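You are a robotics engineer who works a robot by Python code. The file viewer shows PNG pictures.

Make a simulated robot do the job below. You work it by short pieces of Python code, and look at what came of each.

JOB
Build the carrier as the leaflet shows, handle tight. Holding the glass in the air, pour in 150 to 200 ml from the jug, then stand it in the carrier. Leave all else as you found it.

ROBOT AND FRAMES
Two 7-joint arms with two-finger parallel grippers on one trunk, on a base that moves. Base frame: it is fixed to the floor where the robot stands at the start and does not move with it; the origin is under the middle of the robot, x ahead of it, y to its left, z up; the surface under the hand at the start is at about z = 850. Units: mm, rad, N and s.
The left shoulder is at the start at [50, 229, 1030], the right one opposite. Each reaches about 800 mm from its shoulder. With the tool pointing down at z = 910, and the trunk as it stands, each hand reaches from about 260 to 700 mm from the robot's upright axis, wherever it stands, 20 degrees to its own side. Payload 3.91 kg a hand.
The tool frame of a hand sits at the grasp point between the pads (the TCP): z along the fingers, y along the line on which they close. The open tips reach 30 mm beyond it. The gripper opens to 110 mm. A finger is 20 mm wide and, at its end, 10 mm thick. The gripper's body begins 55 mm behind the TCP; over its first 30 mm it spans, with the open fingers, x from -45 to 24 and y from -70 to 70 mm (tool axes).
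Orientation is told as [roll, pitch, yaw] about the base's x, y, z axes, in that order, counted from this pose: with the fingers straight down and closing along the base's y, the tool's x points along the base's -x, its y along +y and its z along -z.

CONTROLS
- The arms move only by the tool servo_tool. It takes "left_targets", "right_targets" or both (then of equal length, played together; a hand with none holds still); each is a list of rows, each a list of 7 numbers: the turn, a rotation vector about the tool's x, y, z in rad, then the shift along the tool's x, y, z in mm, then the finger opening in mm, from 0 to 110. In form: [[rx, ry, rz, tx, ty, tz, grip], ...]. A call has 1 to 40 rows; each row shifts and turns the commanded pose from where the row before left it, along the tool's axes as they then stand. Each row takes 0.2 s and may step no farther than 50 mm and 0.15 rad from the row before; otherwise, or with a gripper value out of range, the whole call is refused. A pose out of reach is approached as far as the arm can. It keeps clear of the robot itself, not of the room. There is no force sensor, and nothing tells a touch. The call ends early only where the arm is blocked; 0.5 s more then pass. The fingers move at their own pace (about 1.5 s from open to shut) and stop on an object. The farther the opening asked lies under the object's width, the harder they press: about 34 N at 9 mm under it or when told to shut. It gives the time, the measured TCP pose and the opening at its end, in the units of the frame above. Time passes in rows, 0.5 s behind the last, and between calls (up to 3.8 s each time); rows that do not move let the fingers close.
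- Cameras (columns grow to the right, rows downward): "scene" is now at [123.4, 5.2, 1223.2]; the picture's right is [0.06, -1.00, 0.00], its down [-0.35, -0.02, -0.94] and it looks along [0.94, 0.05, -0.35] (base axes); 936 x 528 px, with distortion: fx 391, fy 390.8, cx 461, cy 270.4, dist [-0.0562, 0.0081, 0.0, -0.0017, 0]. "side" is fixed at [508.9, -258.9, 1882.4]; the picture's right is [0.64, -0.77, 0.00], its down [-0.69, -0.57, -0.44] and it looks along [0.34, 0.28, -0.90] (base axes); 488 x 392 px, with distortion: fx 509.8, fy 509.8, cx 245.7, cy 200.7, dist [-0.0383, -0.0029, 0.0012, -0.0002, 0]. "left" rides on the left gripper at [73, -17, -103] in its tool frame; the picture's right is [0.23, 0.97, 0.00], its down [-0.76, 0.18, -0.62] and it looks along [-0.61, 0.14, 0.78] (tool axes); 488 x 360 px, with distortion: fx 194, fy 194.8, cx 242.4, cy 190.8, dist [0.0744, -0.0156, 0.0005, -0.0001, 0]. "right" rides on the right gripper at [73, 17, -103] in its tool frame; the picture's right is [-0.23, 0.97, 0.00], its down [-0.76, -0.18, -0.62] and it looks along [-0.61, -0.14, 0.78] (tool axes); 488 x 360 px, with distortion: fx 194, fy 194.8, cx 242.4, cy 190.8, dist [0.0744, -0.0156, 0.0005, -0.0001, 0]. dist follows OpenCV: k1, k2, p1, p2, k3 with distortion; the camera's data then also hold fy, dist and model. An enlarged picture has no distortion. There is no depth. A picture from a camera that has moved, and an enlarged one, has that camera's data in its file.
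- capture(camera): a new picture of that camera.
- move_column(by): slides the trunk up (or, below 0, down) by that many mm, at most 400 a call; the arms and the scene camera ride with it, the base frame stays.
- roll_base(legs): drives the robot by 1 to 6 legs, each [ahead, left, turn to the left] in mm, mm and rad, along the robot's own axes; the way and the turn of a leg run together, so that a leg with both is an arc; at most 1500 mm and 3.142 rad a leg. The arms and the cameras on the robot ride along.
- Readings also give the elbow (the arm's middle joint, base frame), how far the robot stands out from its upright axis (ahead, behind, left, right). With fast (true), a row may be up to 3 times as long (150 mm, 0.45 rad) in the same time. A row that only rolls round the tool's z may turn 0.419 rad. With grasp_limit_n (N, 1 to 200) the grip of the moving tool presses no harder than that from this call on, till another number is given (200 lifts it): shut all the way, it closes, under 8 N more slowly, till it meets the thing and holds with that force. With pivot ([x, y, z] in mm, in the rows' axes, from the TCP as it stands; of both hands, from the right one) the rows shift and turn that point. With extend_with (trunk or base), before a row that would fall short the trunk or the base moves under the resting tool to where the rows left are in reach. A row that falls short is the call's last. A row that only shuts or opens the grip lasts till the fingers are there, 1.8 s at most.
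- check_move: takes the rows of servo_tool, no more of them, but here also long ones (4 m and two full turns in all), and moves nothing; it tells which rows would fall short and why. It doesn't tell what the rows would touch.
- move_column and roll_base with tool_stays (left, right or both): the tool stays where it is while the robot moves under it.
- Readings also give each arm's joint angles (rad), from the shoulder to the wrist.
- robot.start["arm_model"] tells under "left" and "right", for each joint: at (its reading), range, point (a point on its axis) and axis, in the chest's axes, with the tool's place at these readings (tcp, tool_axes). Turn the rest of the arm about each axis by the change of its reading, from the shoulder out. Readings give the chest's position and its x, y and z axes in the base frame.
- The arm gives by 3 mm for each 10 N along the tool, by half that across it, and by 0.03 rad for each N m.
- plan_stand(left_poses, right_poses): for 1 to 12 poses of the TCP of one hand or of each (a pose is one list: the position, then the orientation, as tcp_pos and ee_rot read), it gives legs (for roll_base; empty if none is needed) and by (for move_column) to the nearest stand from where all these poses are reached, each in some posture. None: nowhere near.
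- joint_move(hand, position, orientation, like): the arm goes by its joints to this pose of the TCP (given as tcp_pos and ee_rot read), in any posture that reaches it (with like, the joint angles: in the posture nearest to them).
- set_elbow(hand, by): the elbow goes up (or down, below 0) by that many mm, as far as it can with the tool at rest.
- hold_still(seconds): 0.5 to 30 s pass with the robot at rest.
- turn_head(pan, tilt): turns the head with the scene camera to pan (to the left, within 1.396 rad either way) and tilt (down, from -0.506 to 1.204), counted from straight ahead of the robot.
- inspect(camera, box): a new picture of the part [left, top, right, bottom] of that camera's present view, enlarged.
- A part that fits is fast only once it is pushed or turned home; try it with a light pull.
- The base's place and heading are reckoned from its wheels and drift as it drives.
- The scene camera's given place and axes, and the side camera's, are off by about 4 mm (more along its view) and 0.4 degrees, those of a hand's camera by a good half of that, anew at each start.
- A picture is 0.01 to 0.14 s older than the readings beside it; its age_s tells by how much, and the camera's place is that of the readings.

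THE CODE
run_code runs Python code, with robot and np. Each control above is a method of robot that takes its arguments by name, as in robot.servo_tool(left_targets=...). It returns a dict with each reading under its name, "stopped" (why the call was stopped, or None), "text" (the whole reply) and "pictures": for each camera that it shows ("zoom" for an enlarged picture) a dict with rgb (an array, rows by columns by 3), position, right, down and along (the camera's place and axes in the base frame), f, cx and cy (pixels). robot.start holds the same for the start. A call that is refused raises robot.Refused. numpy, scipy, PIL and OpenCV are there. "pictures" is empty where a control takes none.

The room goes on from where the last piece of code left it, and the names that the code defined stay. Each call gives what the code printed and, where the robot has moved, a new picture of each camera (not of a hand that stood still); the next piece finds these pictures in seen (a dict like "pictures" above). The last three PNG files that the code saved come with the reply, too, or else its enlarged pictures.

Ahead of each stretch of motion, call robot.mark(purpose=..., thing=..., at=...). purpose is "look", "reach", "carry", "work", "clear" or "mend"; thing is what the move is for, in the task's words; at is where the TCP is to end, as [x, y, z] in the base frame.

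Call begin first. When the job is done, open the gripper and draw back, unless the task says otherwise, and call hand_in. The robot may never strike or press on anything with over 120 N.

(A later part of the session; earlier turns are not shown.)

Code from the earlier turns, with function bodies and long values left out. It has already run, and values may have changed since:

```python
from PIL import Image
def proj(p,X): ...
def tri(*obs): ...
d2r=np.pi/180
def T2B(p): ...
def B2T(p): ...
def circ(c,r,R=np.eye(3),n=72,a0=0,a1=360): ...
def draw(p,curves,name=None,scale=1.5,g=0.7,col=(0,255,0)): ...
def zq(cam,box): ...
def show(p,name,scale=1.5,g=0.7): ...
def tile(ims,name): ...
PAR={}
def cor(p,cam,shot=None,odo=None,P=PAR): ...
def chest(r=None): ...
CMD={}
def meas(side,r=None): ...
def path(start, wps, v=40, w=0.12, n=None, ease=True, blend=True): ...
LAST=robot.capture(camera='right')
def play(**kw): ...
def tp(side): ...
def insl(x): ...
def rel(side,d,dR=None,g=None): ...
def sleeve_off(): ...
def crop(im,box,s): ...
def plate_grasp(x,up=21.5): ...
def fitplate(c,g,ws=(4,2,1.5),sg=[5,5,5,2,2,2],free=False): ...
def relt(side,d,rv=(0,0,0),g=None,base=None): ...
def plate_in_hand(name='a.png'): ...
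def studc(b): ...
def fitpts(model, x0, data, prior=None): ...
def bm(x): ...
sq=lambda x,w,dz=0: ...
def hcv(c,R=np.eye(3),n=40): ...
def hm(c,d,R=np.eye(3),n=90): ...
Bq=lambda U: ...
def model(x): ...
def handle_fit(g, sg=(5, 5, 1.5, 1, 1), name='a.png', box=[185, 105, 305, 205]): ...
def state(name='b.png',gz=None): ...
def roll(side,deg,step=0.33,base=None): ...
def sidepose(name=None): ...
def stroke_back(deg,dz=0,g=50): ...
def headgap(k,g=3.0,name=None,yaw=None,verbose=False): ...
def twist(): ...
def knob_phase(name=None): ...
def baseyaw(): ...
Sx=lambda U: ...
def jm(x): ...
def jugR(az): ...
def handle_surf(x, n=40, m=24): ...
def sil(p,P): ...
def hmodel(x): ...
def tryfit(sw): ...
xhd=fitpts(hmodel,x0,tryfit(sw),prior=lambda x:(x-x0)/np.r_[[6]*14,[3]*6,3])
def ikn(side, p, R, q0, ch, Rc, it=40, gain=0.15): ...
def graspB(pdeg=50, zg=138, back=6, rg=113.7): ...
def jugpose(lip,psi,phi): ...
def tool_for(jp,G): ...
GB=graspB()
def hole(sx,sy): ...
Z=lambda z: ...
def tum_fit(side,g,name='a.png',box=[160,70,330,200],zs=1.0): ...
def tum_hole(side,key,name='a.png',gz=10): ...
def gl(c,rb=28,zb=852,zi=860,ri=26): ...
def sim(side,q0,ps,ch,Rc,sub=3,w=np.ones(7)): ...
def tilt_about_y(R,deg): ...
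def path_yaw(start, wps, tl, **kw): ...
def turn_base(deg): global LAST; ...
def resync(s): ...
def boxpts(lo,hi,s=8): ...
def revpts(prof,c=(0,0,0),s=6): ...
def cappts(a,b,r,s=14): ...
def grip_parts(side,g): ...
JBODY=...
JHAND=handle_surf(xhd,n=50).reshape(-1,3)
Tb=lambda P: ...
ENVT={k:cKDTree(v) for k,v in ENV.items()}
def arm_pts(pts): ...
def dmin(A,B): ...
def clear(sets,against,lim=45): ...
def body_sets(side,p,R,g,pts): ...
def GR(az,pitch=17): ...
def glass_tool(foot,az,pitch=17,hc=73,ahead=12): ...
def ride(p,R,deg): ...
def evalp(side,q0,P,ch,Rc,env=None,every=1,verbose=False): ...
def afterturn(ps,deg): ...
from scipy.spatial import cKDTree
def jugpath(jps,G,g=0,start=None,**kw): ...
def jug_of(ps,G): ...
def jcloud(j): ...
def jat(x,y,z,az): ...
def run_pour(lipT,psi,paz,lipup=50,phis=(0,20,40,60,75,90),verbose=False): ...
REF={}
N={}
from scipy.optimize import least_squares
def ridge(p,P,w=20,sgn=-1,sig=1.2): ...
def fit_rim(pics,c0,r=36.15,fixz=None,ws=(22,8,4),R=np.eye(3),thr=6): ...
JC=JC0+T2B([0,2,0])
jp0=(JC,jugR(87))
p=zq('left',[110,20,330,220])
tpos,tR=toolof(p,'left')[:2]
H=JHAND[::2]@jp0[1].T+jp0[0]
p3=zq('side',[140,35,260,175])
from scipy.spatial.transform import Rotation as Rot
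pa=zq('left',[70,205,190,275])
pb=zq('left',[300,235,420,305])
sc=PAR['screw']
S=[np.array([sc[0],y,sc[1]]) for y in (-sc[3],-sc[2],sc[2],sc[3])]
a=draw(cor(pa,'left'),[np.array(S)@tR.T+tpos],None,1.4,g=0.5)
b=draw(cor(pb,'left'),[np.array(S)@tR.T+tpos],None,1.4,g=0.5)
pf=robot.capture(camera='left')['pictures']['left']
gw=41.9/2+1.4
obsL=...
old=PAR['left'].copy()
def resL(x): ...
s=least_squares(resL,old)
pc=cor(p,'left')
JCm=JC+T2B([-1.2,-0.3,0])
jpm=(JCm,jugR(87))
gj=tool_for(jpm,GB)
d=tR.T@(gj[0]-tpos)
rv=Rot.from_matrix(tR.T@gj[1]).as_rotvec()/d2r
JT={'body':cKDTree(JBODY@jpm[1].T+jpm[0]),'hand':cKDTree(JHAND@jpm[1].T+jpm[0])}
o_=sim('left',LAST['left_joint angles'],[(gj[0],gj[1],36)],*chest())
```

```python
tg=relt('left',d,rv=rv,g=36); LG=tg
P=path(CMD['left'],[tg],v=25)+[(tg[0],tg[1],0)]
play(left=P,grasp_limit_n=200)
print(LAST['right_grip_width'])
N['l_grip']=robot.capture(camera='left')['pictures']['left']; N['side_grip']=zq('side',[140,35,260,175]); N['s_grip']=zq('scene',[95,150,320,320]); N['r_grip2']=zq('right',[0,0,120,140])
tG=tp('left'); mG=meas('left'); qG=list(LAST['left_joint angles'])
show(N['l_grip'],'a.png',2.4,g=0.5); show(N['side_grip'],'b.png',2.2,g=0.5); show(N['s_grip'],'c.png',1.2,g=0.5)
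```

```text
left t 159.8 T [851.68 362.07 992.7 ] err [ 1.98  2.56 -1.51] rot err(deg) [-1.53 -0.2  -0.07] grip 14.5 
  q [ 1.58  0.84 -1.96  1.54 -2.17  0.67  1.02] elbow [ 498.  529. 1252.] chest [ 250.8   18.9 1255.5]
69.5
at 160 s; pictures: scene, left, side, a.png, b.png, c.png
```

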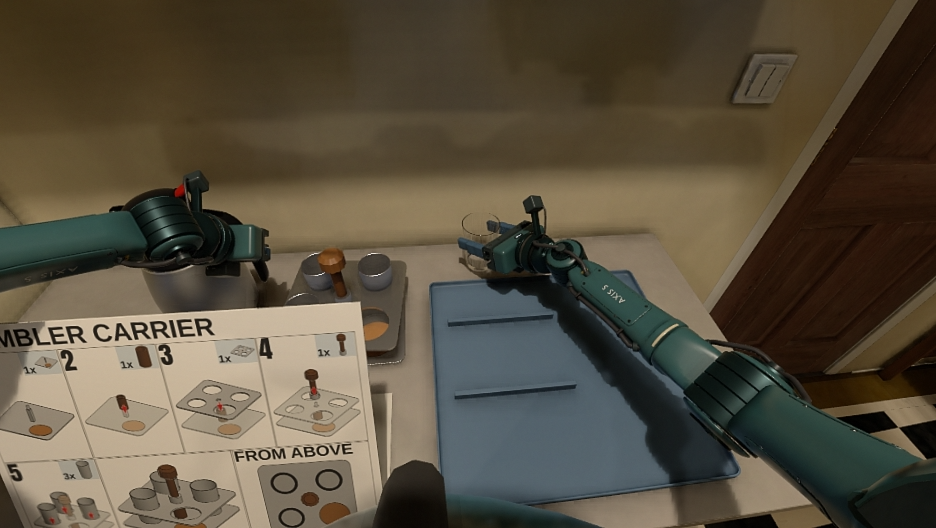

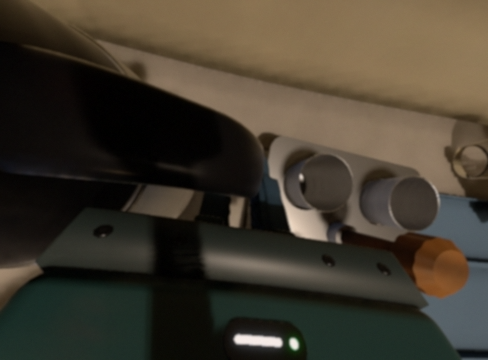

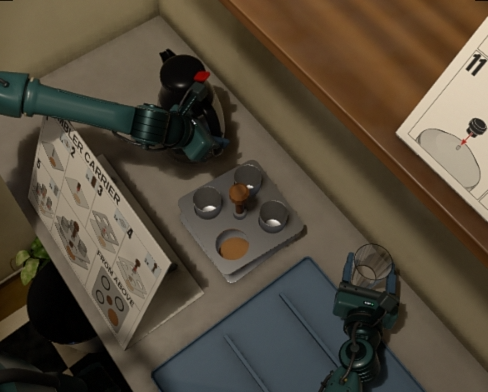

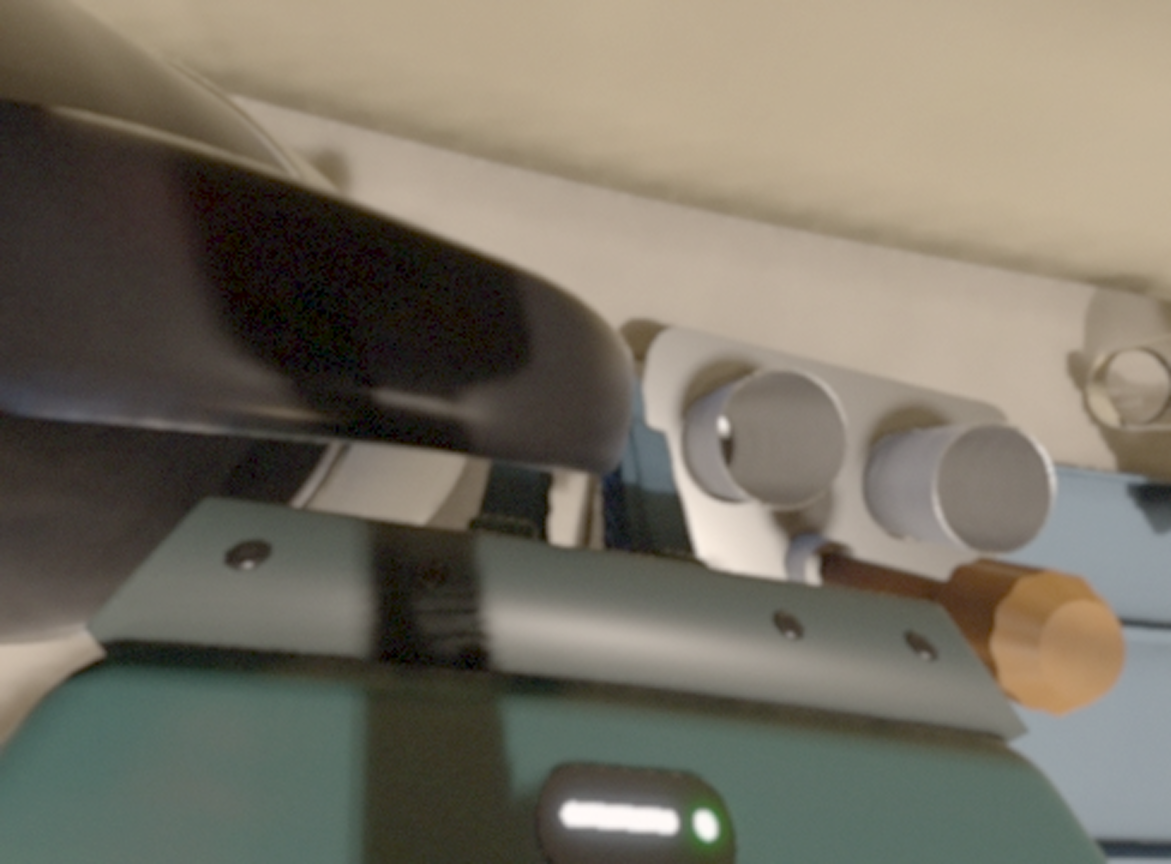

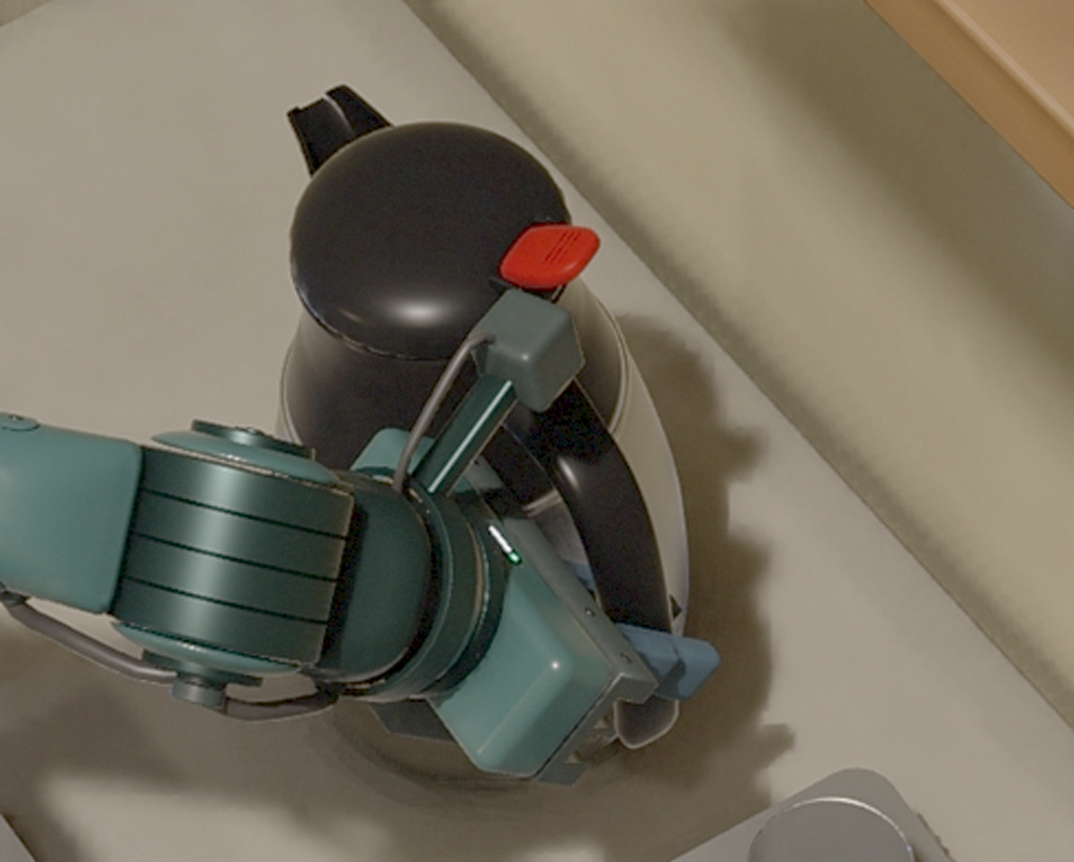

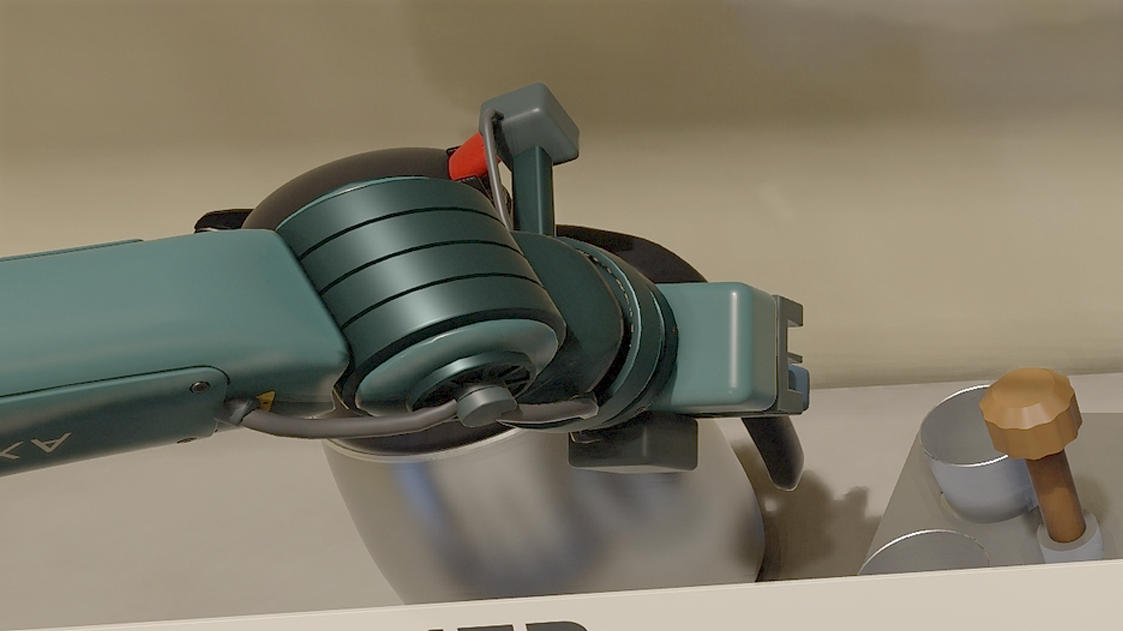

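```python
robot.mark(purpose='carry',thing='jug',at=list(map(float,tool_for(jugpose(np.array([730,-60,1120.]),0,0),GB)[0])))
tg=rel('left',[0,0,25])
play(left=path(CMD['left'],[tg],v=8))
N['l_lift']=robot.capture(camera='left')['pictures']['left']; N['side_lift']=zq('side',[140,35,260,175]); N['s_lift']=zq('scene',[95,150,320,320])
tL=tp('left'); print(B2T(tL[0]-tG[0]),B2T(Rot.from_matrix(tL[1]@tG[1].T).as_rotvec()/d2r))
show(N['l_lift'],'a.png',2.4,g=0.5); show(N['side_lift'],'b.png',2.2,g=0.5); show(N['s_lift'],'c.png',1.2,g=0.5)
```

```text
left t 161.3 T [ 848.5  360.3 1018.1] err [-1.2   0.8  -1.11] rot err(deg) [-0.47 -0.01  0.36] grip 18.4 
  q [ 1.65  0.85 -1.97  1.59 -2.14  0.73  1.  ] elbow [ 495.  528. 1262.] chest [ 252.4   19.4 1256.1]
[-2.19 -2.85 24.65] [0.93 0.24 0.2 ]
at 161 s; pictures: scene, left, side, a.png, b.png, c.png
```

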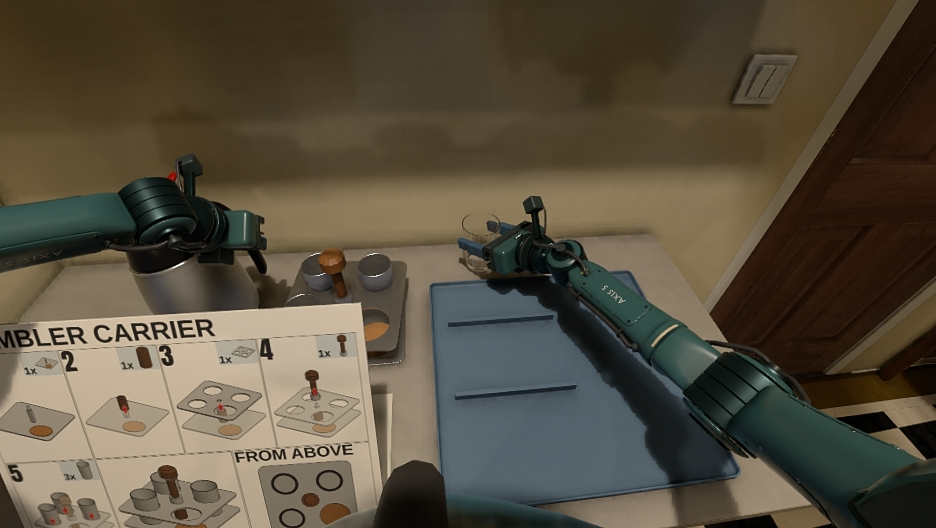

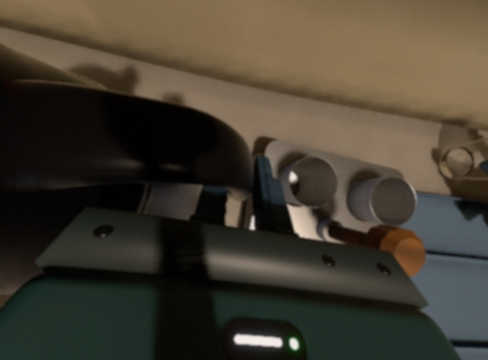

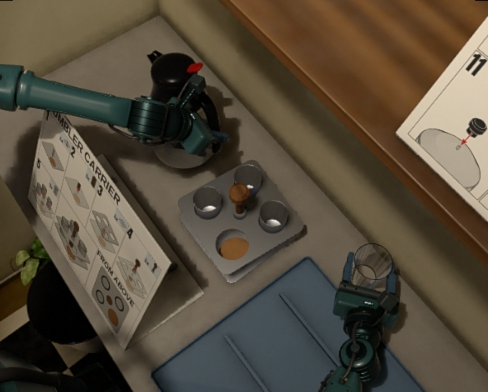

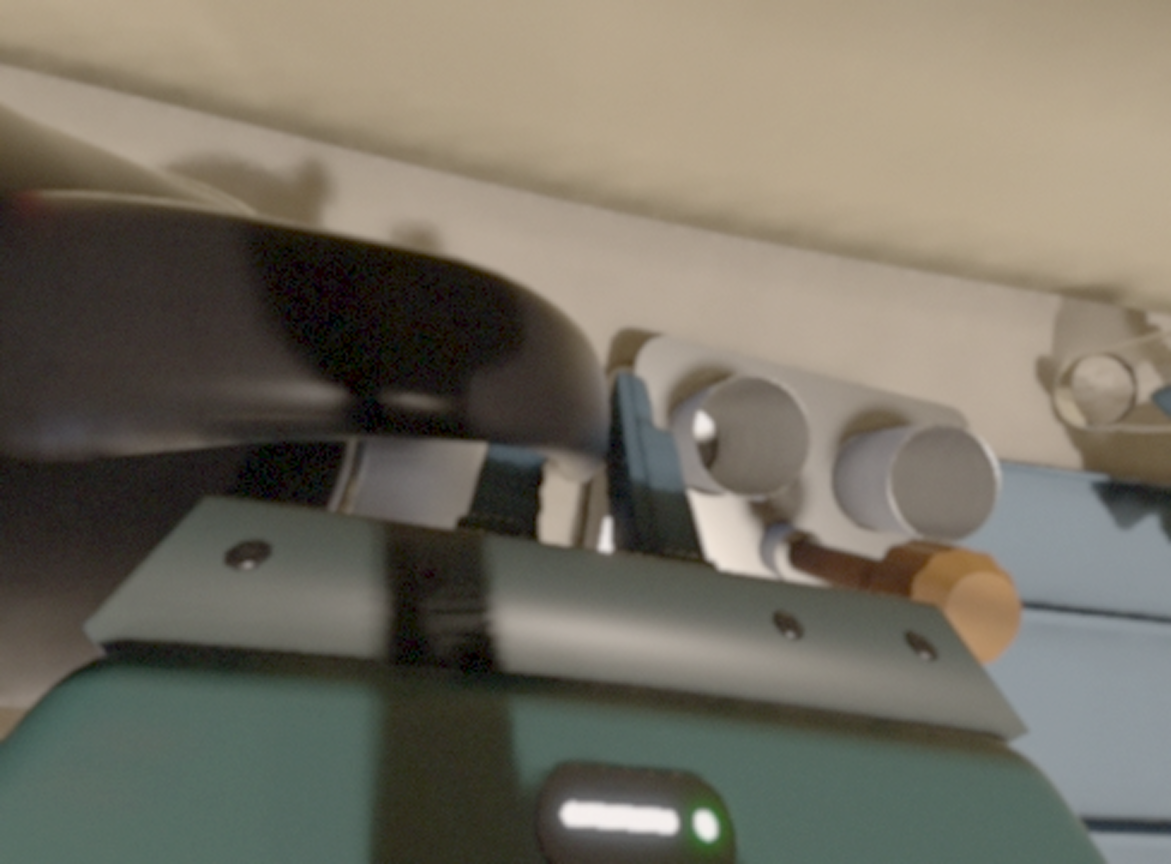

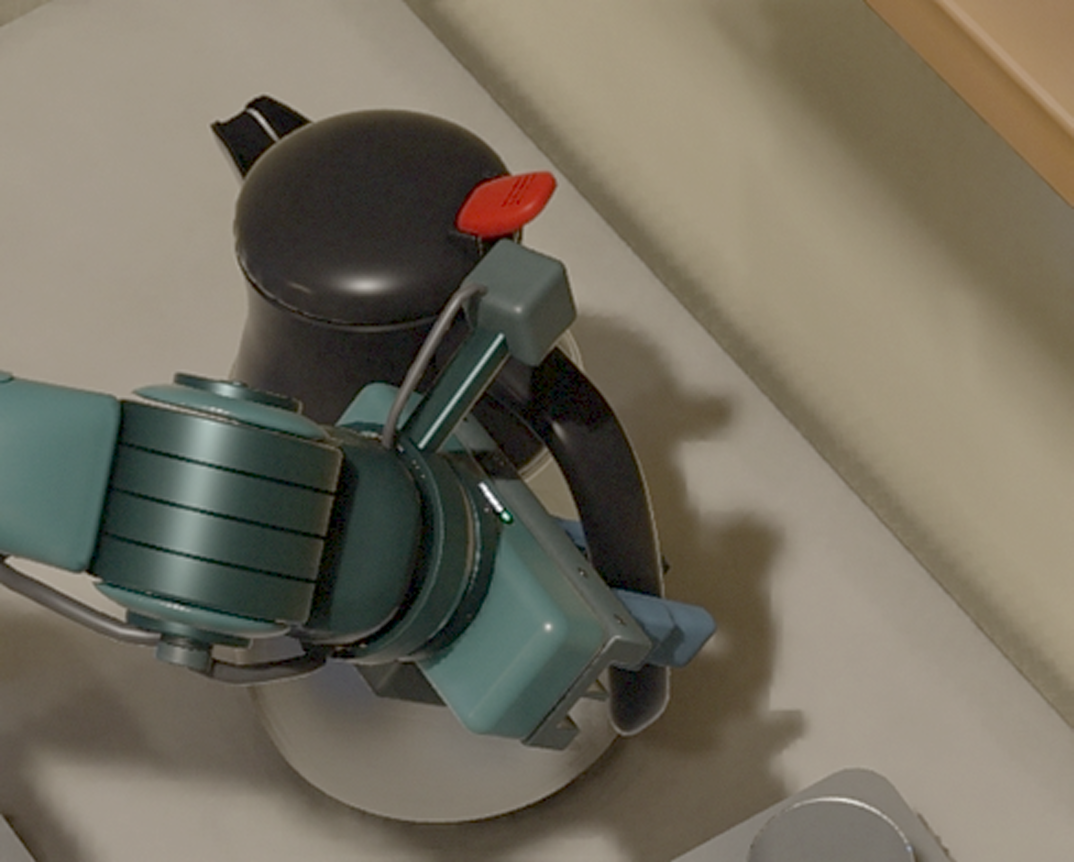

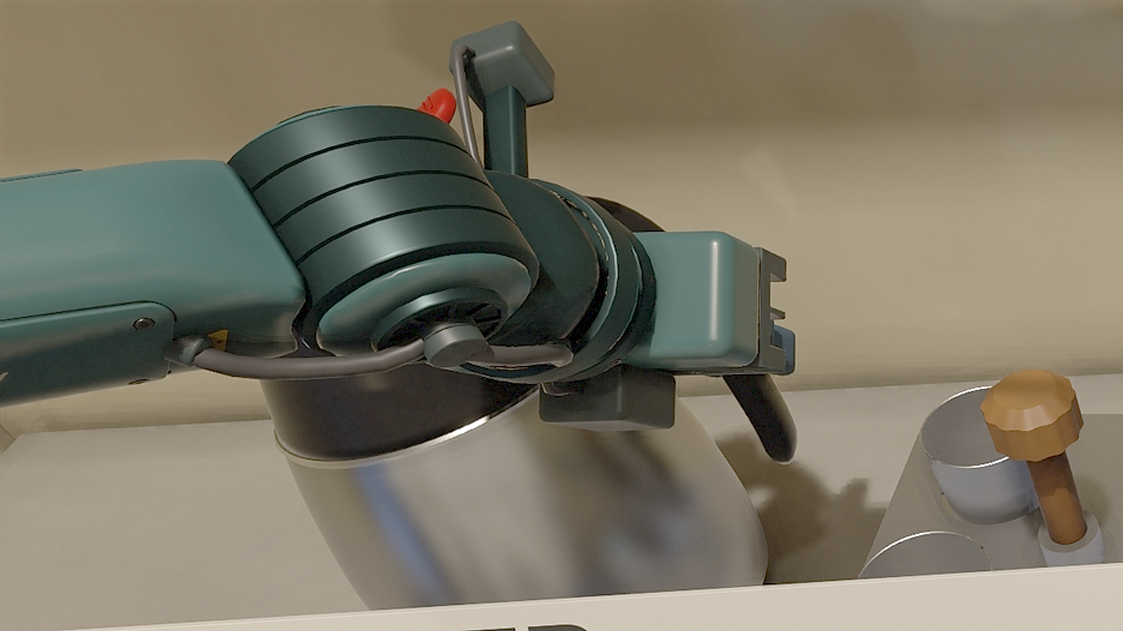

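```python
rr=np.hypot(JBODY[:,0],JBODY[:,1])
prof=[(z,round(np.median(rr[np.abs(JBODY[:,2]-z)<3]),1)) for z in range(0,256,10) if (np.abs(JBODY[:,2]-z)<3).any()]; print(prof)
print(np.round(xhd,1))
Hc=JHAND.reshape(-1,20,3) if len(JHAND)%20==0 else None
print(JHAND[:25].round(1))
for k in ['side_grip','side_lift']: pass
N['side_lift2']=zq('side',[135,35,245,175]); N['r_lift']=zq('right',[0,0,110,130])
show(N['r_grip2'],'a.png',2,g=0.5); show(N['r_lift'],'b.png',2,g=0.5)
```

```text
[(0, np.float64(66.0)), (10, np.float64(71.9)), (20, np.float64(72.8)), (30, np.float64(74.5)), (40, np.float64(75.1)), (50, np.float64(75.4)), (60, np.float64(76.0)), (70, np.float64(75.1)), (80, np.float64(74.6)), (90, np.float64(73.8)), (100, np.float64(72.6)), (110, np.float64(71.4)), (120, np.float64(69.0)), (130, np.float64(66.5)), (140, np.float64(64.9)), (150, np.float64(61.8)), (160, np.float64(58.5)), (170, np.float64(56.7)), (180, np.float64(53.0)), (190, np.float64(50.1)), (200, np.float64(48.7)), (210, np.float64(47.1)), (220, np.float64(47.4)), (230, np.float64(47.5)), (240, np.float64(42.2)), (250, np.float64(47.8))]
[ 51.4 211.5  71.7 212.8  98.8 201.4 110.9 169.3 113.8 133.  114.6 104.1 110.9  72.4   9.9   6.8   5.3  12.8  11.   11.9  87. ]
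[[-48.    0.  220.8]
 [-48.1   4.7 220.6]
 [-48.4   7.6 219.9]
 [-48.8   9.9 218.7]
 [-49.4  11.5 217. ]
 [-50.2  12.5 214.9]
 [-51.4  12.8 211.5]
 [-52.6  12.5 208.1]
 [-53.4  11.5 206. ]
 [-54.    9.9 204.4]
 [-54.4   7.6 203.2]
 [-54.7   4.7 202.5]
 [-54.8   0.  202.2]
 [-54.7  -4.7 202.5]
 [-54.4  -7.6 203.2]
 [-54.   -9.9 204.4]
 [-53.4 -11.5 206. ]
 [-52.6 -12.5 208.1]
 [-51.4 -12.8 211.5]
 [-50.2 -12.5 214.9]
 [-49.4 -11.5 217. ]
 [-48.8  -9.9 218.7]
 [-48.4  -7.6 219.9]
 [-48.1  -4.7 220.6]
 [-50.2   0.  221.3]]
at 161 s; pictures: a.png, b.png
```

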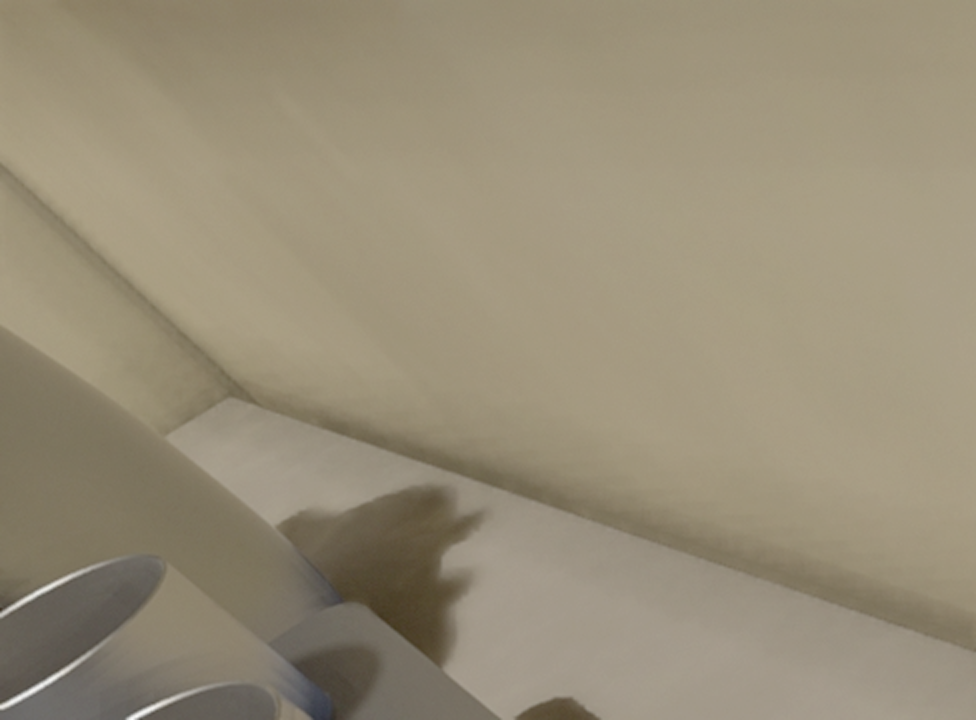

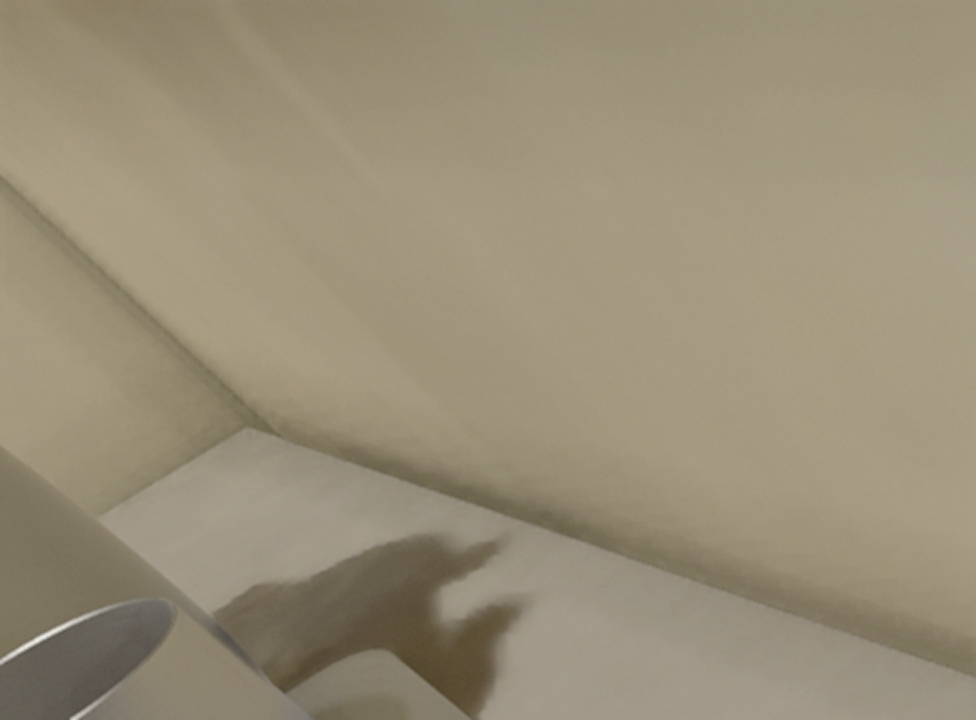

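```python
def shifted(p,dT):
    q=dict(p); q['position']=np.array(p['position'],float)+T2B(dT); return q
cS=lambda p: shifted(cor(p,'side',None,'odo0'),[0,2,0])
A1=shifted(cor(REF['s_jug'],'scene'),[0,4.5,0]); A2=cor(N['s_jug'],'scene'); A3=cS(p3)
LM={}
for k,u1,u2,u3 in [('spN',(367,104),(142,149),(318,122)),('spF',(401,82),(165,123),(374,93)),('lev',(695,60),(428,42),(650,255)),('levL',(622,108),(377,88),(547,295)),('hend',(794,540),(664,355),(702,812))]:
    t=tri((A1,np.array(u1)/1.3),(A2,np.array(u2)/.9),(A3,np.array(u3)/2.4)); X=t[0] if isinstance(t,tuple) else t
    LM[k]=jp0[1].T@(X-jp0[0]); print(k,LM[k].round(1),t[1] if isinstance(t,tuple) else '')
ring=lambda j,z=143,r=64: circ(j[0]+j[1]@np.array([0,0,z]),r,j[1])
draw(A2,[ring(jp0),ring(jp0,227,47.5),ring(jp0,2,68)],'a.png',1.3,g=0.5); draw(A3,[ring(jp0),ring(jp0,227,47.5),ring(jp0,2,68)],'b.png',2.4,g=0.5)
```

```text
spN [ 72.   12.1 230.7] [1.1044315455384524, 1.8072362457220559, 0.9921503683221071]
spF [ 71.1  -7.2 232. ] [1.83247348936596, 2.7415194494550064, 0.958529761060893]
lev [-50.7 -33.  258.3] [0.8943200363704857, 0.8161449037778887, 0.8478505993769923]
levL [-37.5  -3.9 249.7] [0.46310291529328673, 1.0656618216009681, 1.192513239390062]
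hend [-113.1    2.7   72.7] [1.0036026199814418, 1.5515081512970872, 1.976193469018745]
at 161 s; pictures: a.png, b.png
```

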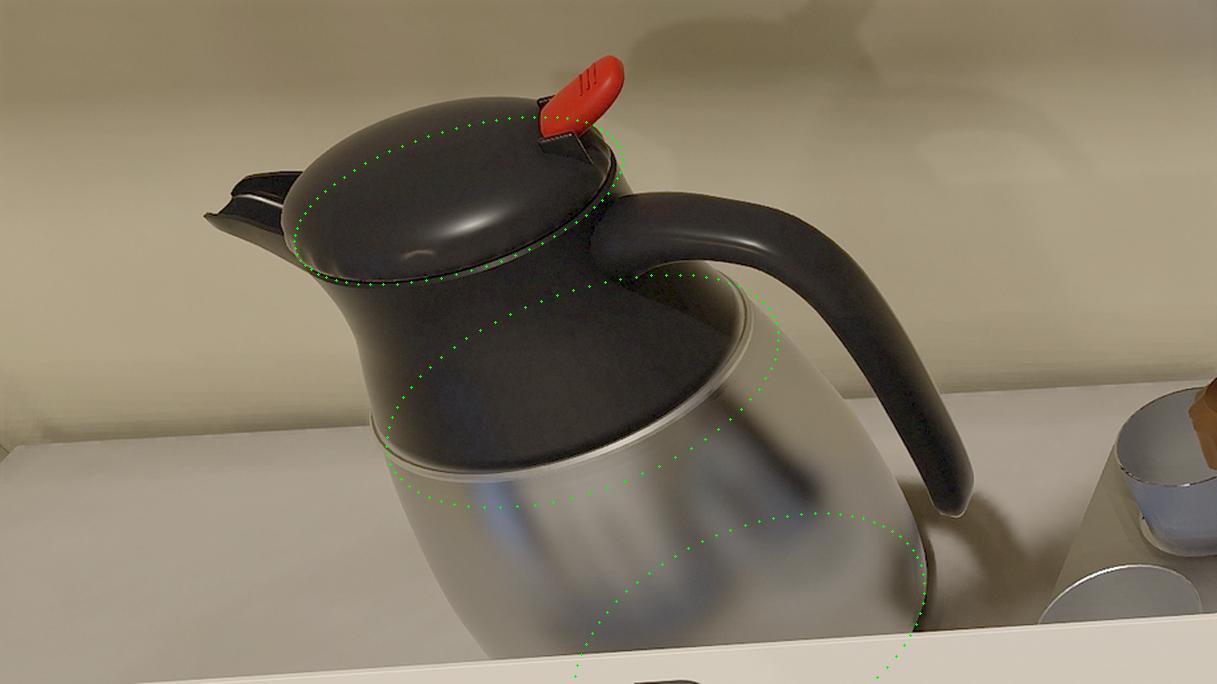

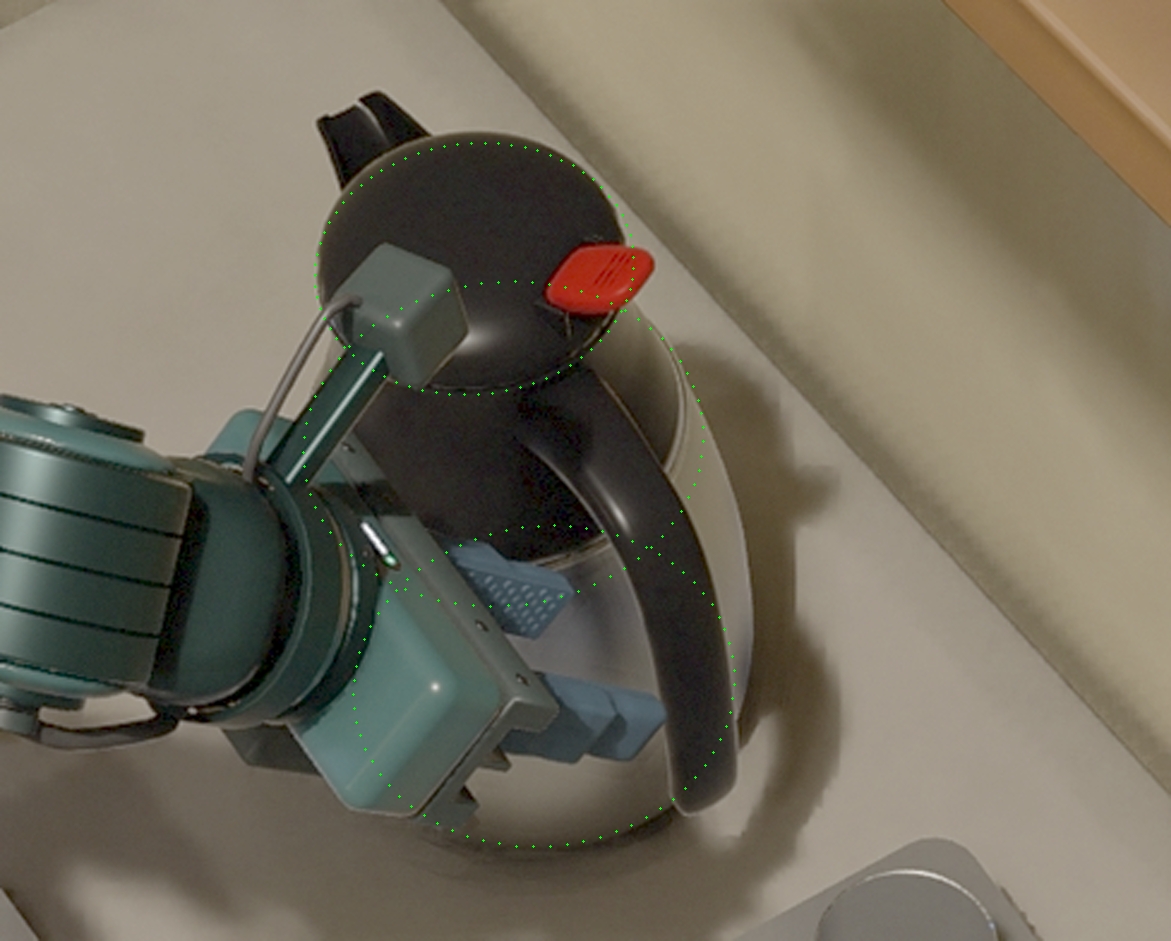

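```python
def fit_jug(obs,j0,curves=()):
    def mk(x): return (j0[0]+T2B(x[:3]), Rot.from_rotvec(T2B(x[3:])*d2r).as_matrix()@j0[1])
    def res(x):
        j=mk(x); o=[proj(p,(j[0]+j[1]@LM[k])[None])[0]-np.array(uv) for p,k,uv in obs]
        for p,(z,r),uvs in curves:
            c=proj(p,circ(j[0]+j[1]@np.array([0,0,z]),r,j[1],n=1440)); o.append([np.linalg.norm(c-np.array(u),axis=1).min() for u in uvs])
        return np.concatenate(o)
    s=least_squares(res,np.zeros(6),diff_step=1e-3,x_scale=1); print('dT',s.x[:3].round(1),'rot(T axes)',s.x[3:].round(1),'res',np.abs(s.fun).round(1)); return mk(s.x)
# ring size from rest picture
def rr_(x): 
    return np.concatenate([[np.linalg.norm(proj(p,circ(jp0[0]+Z(x[0]),x[1],n=1440))-np.array(u)/s_,axis=1).min() for u in us] for p,s_,us in [(A2,1.3,[(374,425),(400,463),(470,477),(570,460),(670,414),(735,350),(748,310)]),(A3,2.4,[(684,400),(672,465),(590,553),(545,565)])]])
s=least_squares(rr_,[155,60]); RING=s.x; print(RING,s.fun.round(1))
Sg=cS(N['side_grip']); Sl=cS(N['side_lift']); Cg=cor(N['s_grip'],'scene'); Cl=cor(N['s_lift'],'scene')
u=lambda a,b,s: np.array([a,b])/s
jg=fit_jug([(Sg,'spN',u(289,112,2.2)),(Sg,'spF',u(343,86,2.2)),(Sg,'lev',u(596,235,2.2)),(Sg,'levL',u(501,270,2.2)),(Sg,'hend',u(643,744,2.2)),(Cg,'hend',u(788,487,1.2))],jp0,[(Cg,RING,[u(350,452,1.2),u(420,458,1.2),u(490,440,1.2)])])
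jl=fit_jug([(Sl,'spN',u(211,125,2.2)),(Sl,'spF',u(263,96,2.2)),(Sl,'lev',u(553,179,2.2)),(Sl,'levL',u(457,222,2.2)),(Sl,'hend',u(634,731,2.2)),(Cl,'hend',u(784,459,1.2)),(Cl,'lev',u(446,91,1.2))],jp0,[(Cl,RING,[u(277,445,1.2),u(330,464,1.2),u(400,454,1.2),u(470,428,1.2),u(525,393,1.2)])])
for j in (jg,jl):
    B=circ(j[0]+j[1]@np.array([0,0,2]),66,j[1]); i=B[:,2].argmin(); print('lowest',B2T(B[i]).round(1), 'tilt',np.degrees(np.arccos(j[1][2,2])).round(1))
Gl=(jl[1].T@(tL[0]-jl[0]),jl[1].T@tL[1]); Gg=(jg[1].T@(tG[0]-jg[0]),jg[1].T@tG[1]); print(Gg,Gl,Rot.from_matrix(Gl[1].T@Gg[1]).as_rotvec()/d2r)
draw(cor(N['l_lift'],'left'),[JHAND[::2]@jl[1].T+jl[0]],'a.png',2.4,g=0.5); draw(Sl,[JBODY[::3]@jl[1].T+jl[0]],'b.png',2.2,g=0.5)
```

```text
[156.65  60.88] [1.  4.9 3.4 1.1 0.7 3.8 4.2 2.5 2.  1.6 0.2]
dT [ 1.8  3.  -3.5] rot(T axes) [ 0.1 -0.1  0.1] res [0.2 0.5 1.2 0.5 0.6 0.5 0.9 1.  1.2 3.2 3.5 2.1 0.4 1.  0.9]
dT [-30.1 -14.8  13.3] rot(T axes) [-5.7  4.5  9.3] res [0.8 1.2 2.7 1.3 0.8 1.  0.9 0.1 0.5 2.  3.9 2.3 0.2 2.8 1.4 1.7 1.7 1.3 1.7]
lowest [819.6 428.6 848.4] tilt 0.2
lowest [869.  513.9 857. ] tilt 7.3
(array([-115.54,    6.62,  146.85]), array([[ 0.01, -1.  , -0.02],
       [-0.76,  0.  , -0.65],
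       [ 0.65,  0.02, -0.76]])) (array([-116.16,    6.27,  143.94]), array([[-0.18, -0.98, -0.04],
       [-0.7 ,  0.16, -0.7 ],
       [ 0.69, -0.1 , -0.72]])) [  0.54  -3.92 -11.37]
at 161 s; pictures: a.png, b.png
```

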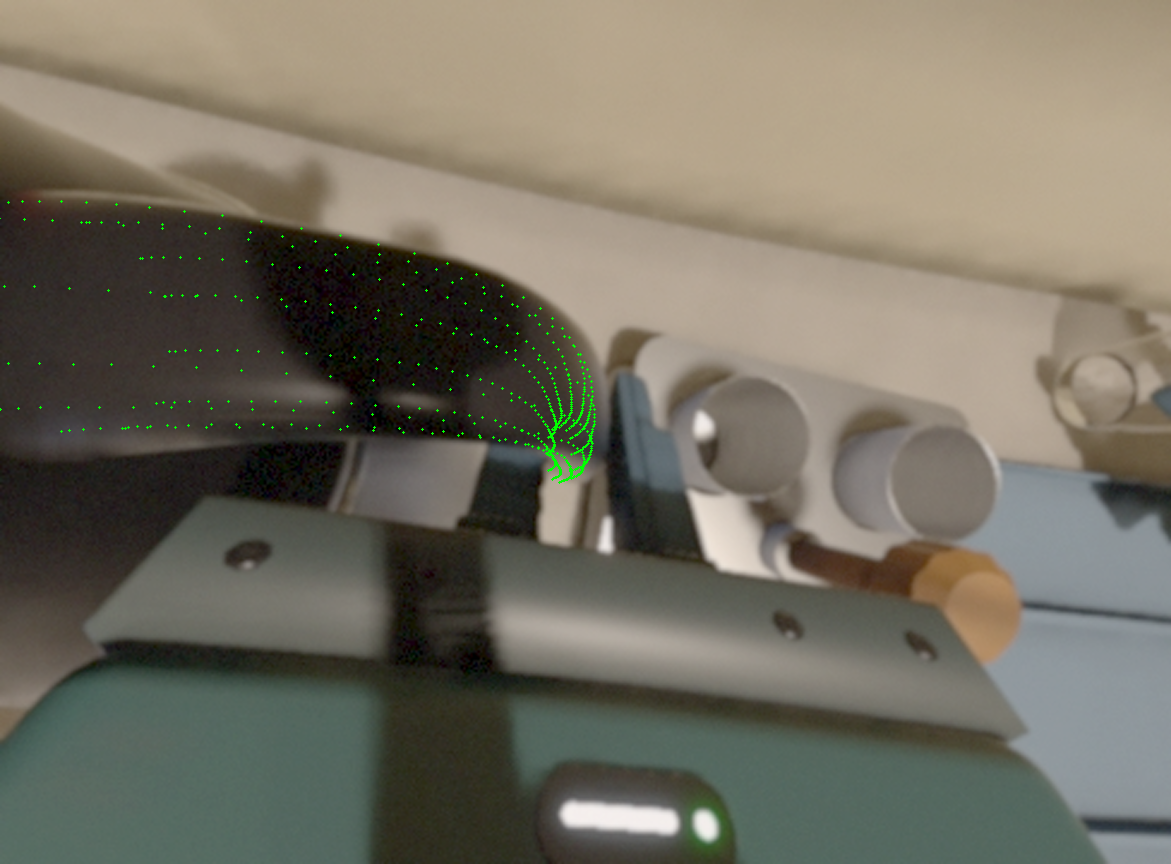

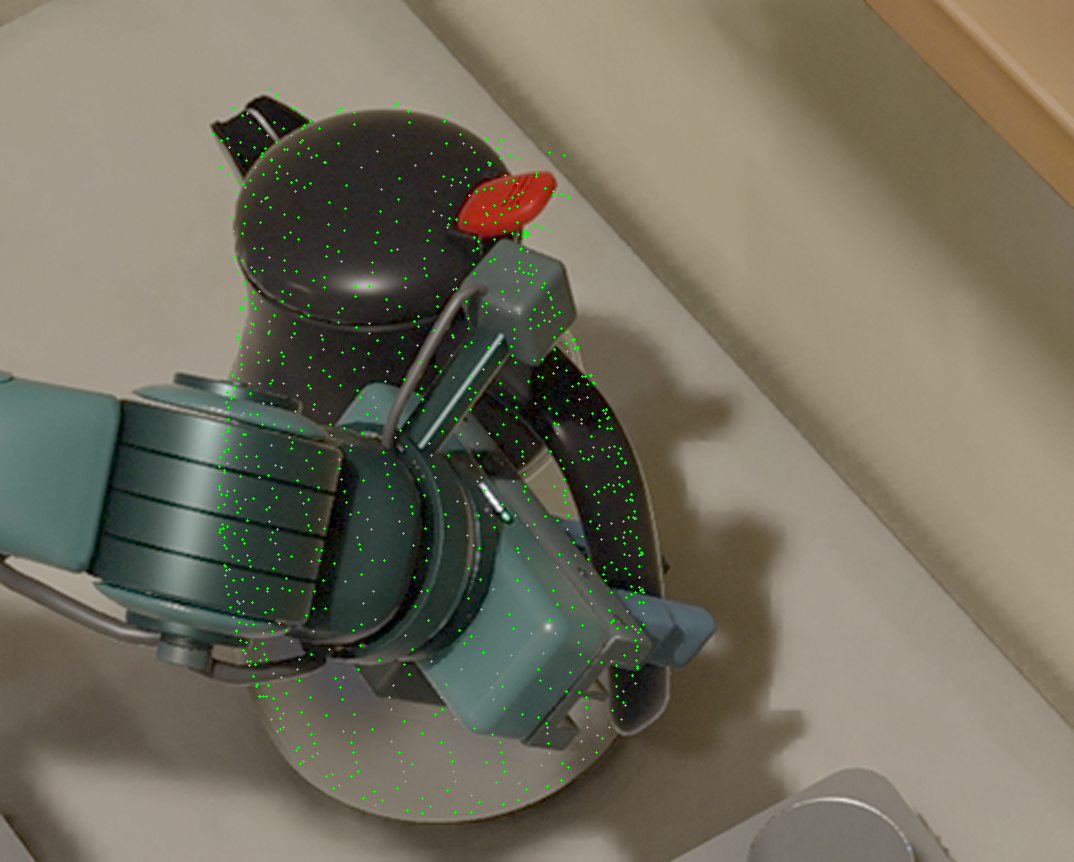

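```python
JT={'body':cKDTree(JBODY@jl[1].T+jl[0]),'hand':cKDTree(JHAND@jl[1].T+jl[0])}
o_=sim('left',LAST['left_joint angles'],[(tL[0],tL[1],18)],*chest())
bs=body_sets('left',tL[0],tL[1],18.4,o_[-1][1]); print(clear(bs,JT))
dd,ii=JT['body'].query(bs['lB']); k=np.argsort(dd)[:8]; print(((bs['lB'][k]-tL[0])@tL[1]).round(),JBODY[ii[k]].round())
# jug surface points in tool frame, near the gripper body
X=(JBODY@jl[1].T+jl[0]-tL[0])@tL[1]
m=(X[:,2]<-40)&(X[:,1]>-80)&(X[:,0]>-55)&(X[:,0]<35); print(X[m].round()[:30])
a=zq('scene',[190,195,290,290]); b=zq('left',[0,170,140,320]); c=zq('side',[165,95,235,175])
show(a,'a.png',1.3,g=0.5); show(b,'b.png',2,g=0.45); show(c,'c.png',2.2,g=0.5)
```

```text
{'lF-body': 22, 'lF-hand': 1, 'lB-body': 12, 'lB-hand': 6}
[[  7. -63. -55.]
 [ 18. -63. -55.]
 [  1. -63. -55.]
 [ 13. -63. -55.]
 [ -5. -63. -55.]
 [ 24. -63. -55.]
 [-11. -63. -55.]
 [-16. -63. -55.]] [[-44.  23. 192.]
 [-45.  18. 198.]
 [-44.  26. 186.]
 [-43.  23. 198.]
 [-41.  31. 186.]
 [-45.  15. 204.]
 [-39.  36. 180.]
 [-41.  36. 174.]]
[[-46. -79. -41.]
 [-40. -79. -44.]
 [-36. -74. -41.]
 [-32. -77. -45.]
 [-29. -73. -43.]
 [-25. -76. -47.]
 [-21. -72. -44.]
 [-18. -69. -41.]
 [-21. -79. -51.]
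 [-18. -75. -48.]
 [-14. -72. -45.]
 [-10. -69. -41.]
 [-14. -78. -52.]
 [-10. -75. -49.]
 [ -6. -72. -46.]
 [ -2. -69. -42.]
 [ -6. -77. -54.]
 [ -2. -74. -50.]
 [  2. -72. -47.]
 [  6. -70. -43.]
 [ -0. -78. -56.]
 [  4. -75. -53.]
 [  8. -73. -49.]
 [ 12. -71. -45.]
 [ 17. -70. -41.]
 [  8. -78. -57.]
 [ 12. -75. -53.]
 [ 16. -73. -49.]
 [ 21. -72. -45.]
 [ 25. -72. -41.]]
at 161 s; pictures: a.png, b.png, c.png
```

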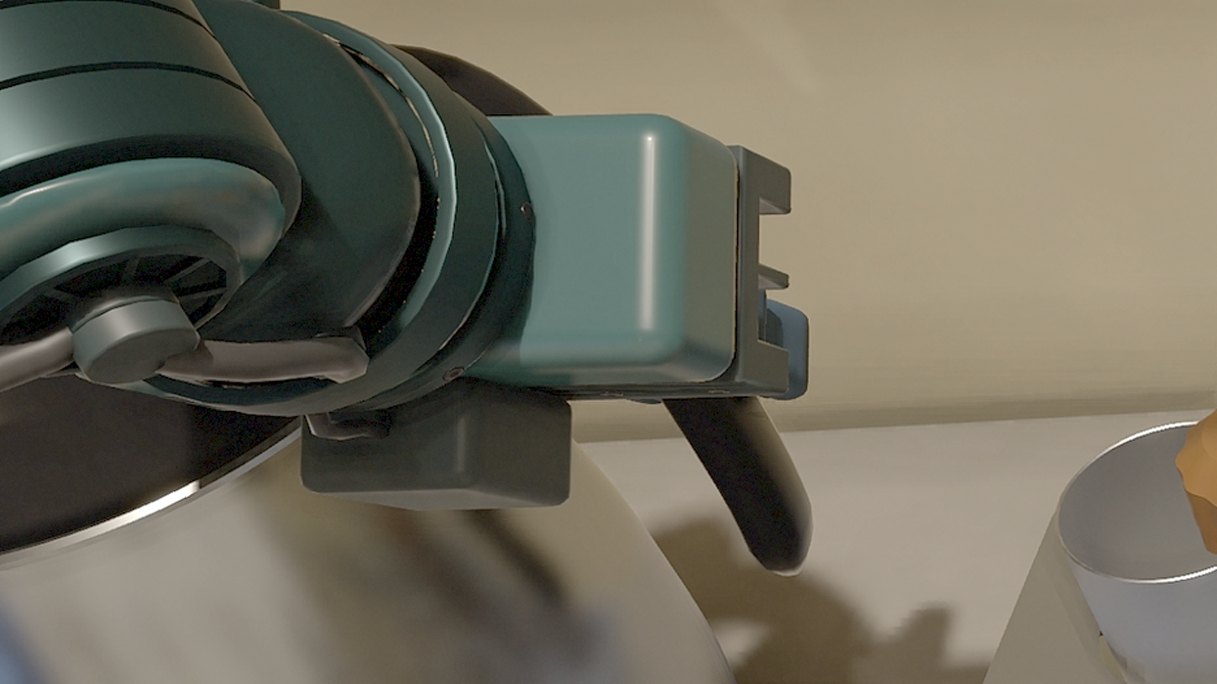

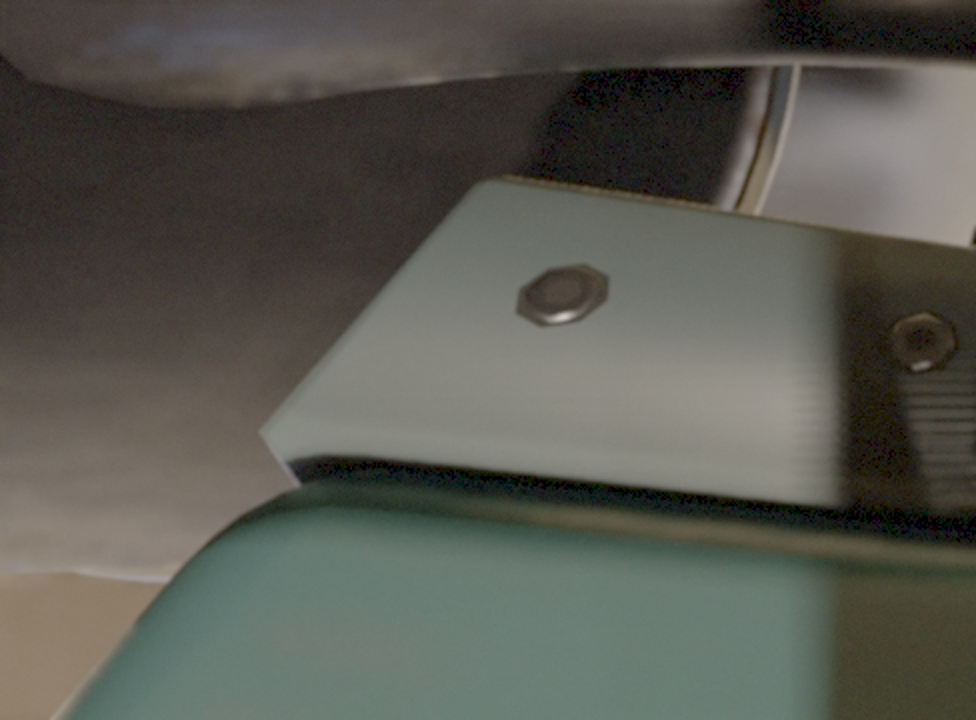

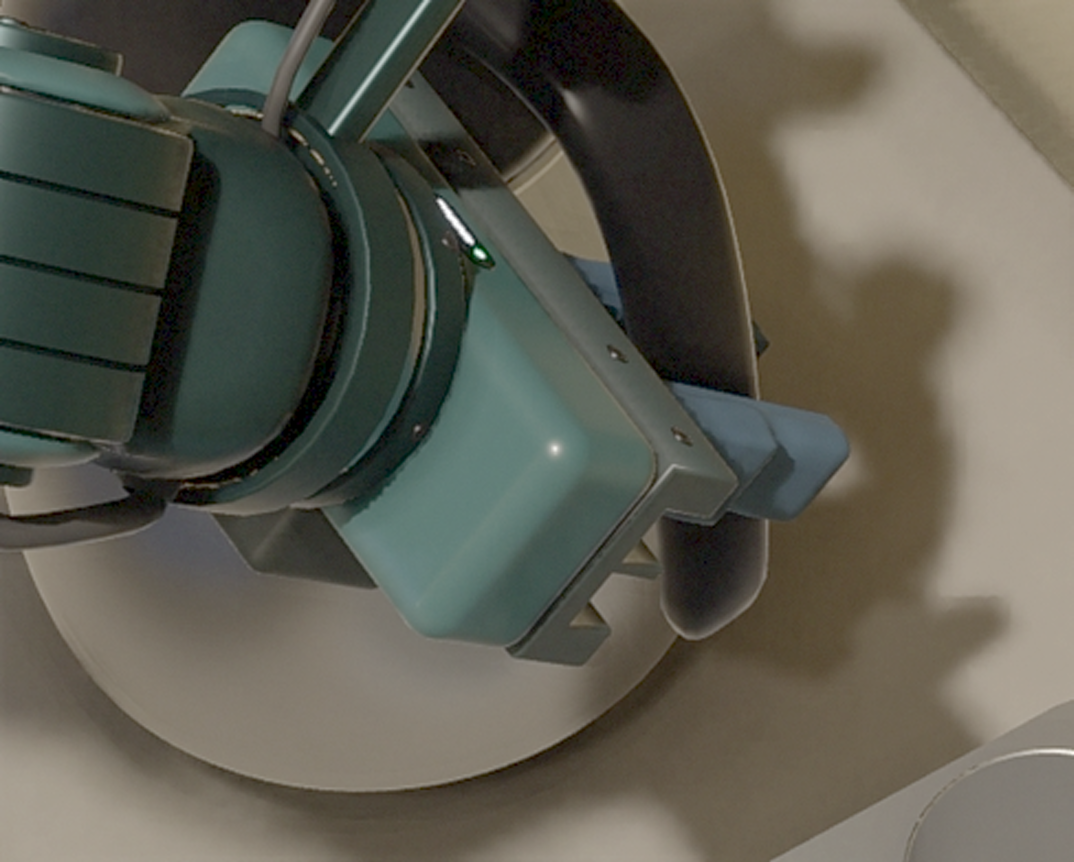

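```python
import cv2
now=robot.capture(camera='left'); print(now['text'][:300])
pn=now['pictures']['left']
def dif(a,b,name,g=4):
    A=cv2.GaussianBlur(a['rgb'].astype(np.float32),(0,0),1); B=cv2.GaussianBlur(b['rgb'].astype(np.float32),(0,0),1)
    Image.fromarray(np.clip(128+g*(A-B),0,255).astype(np.uint8)).resize((A.shape[1]*2,A.shape[0]*2)).save(name)
dif(pn,N['l_lift'],'a.png'); dif(zq('side',[140,35,260,175]),N['side_lift'],'b.png')
r=zq('right',[0,60,100,200]); show(r,'c.png',2,g=0.5)
```

```text
taken
at 161 s; pictures: a.png, b.png, c.png
```

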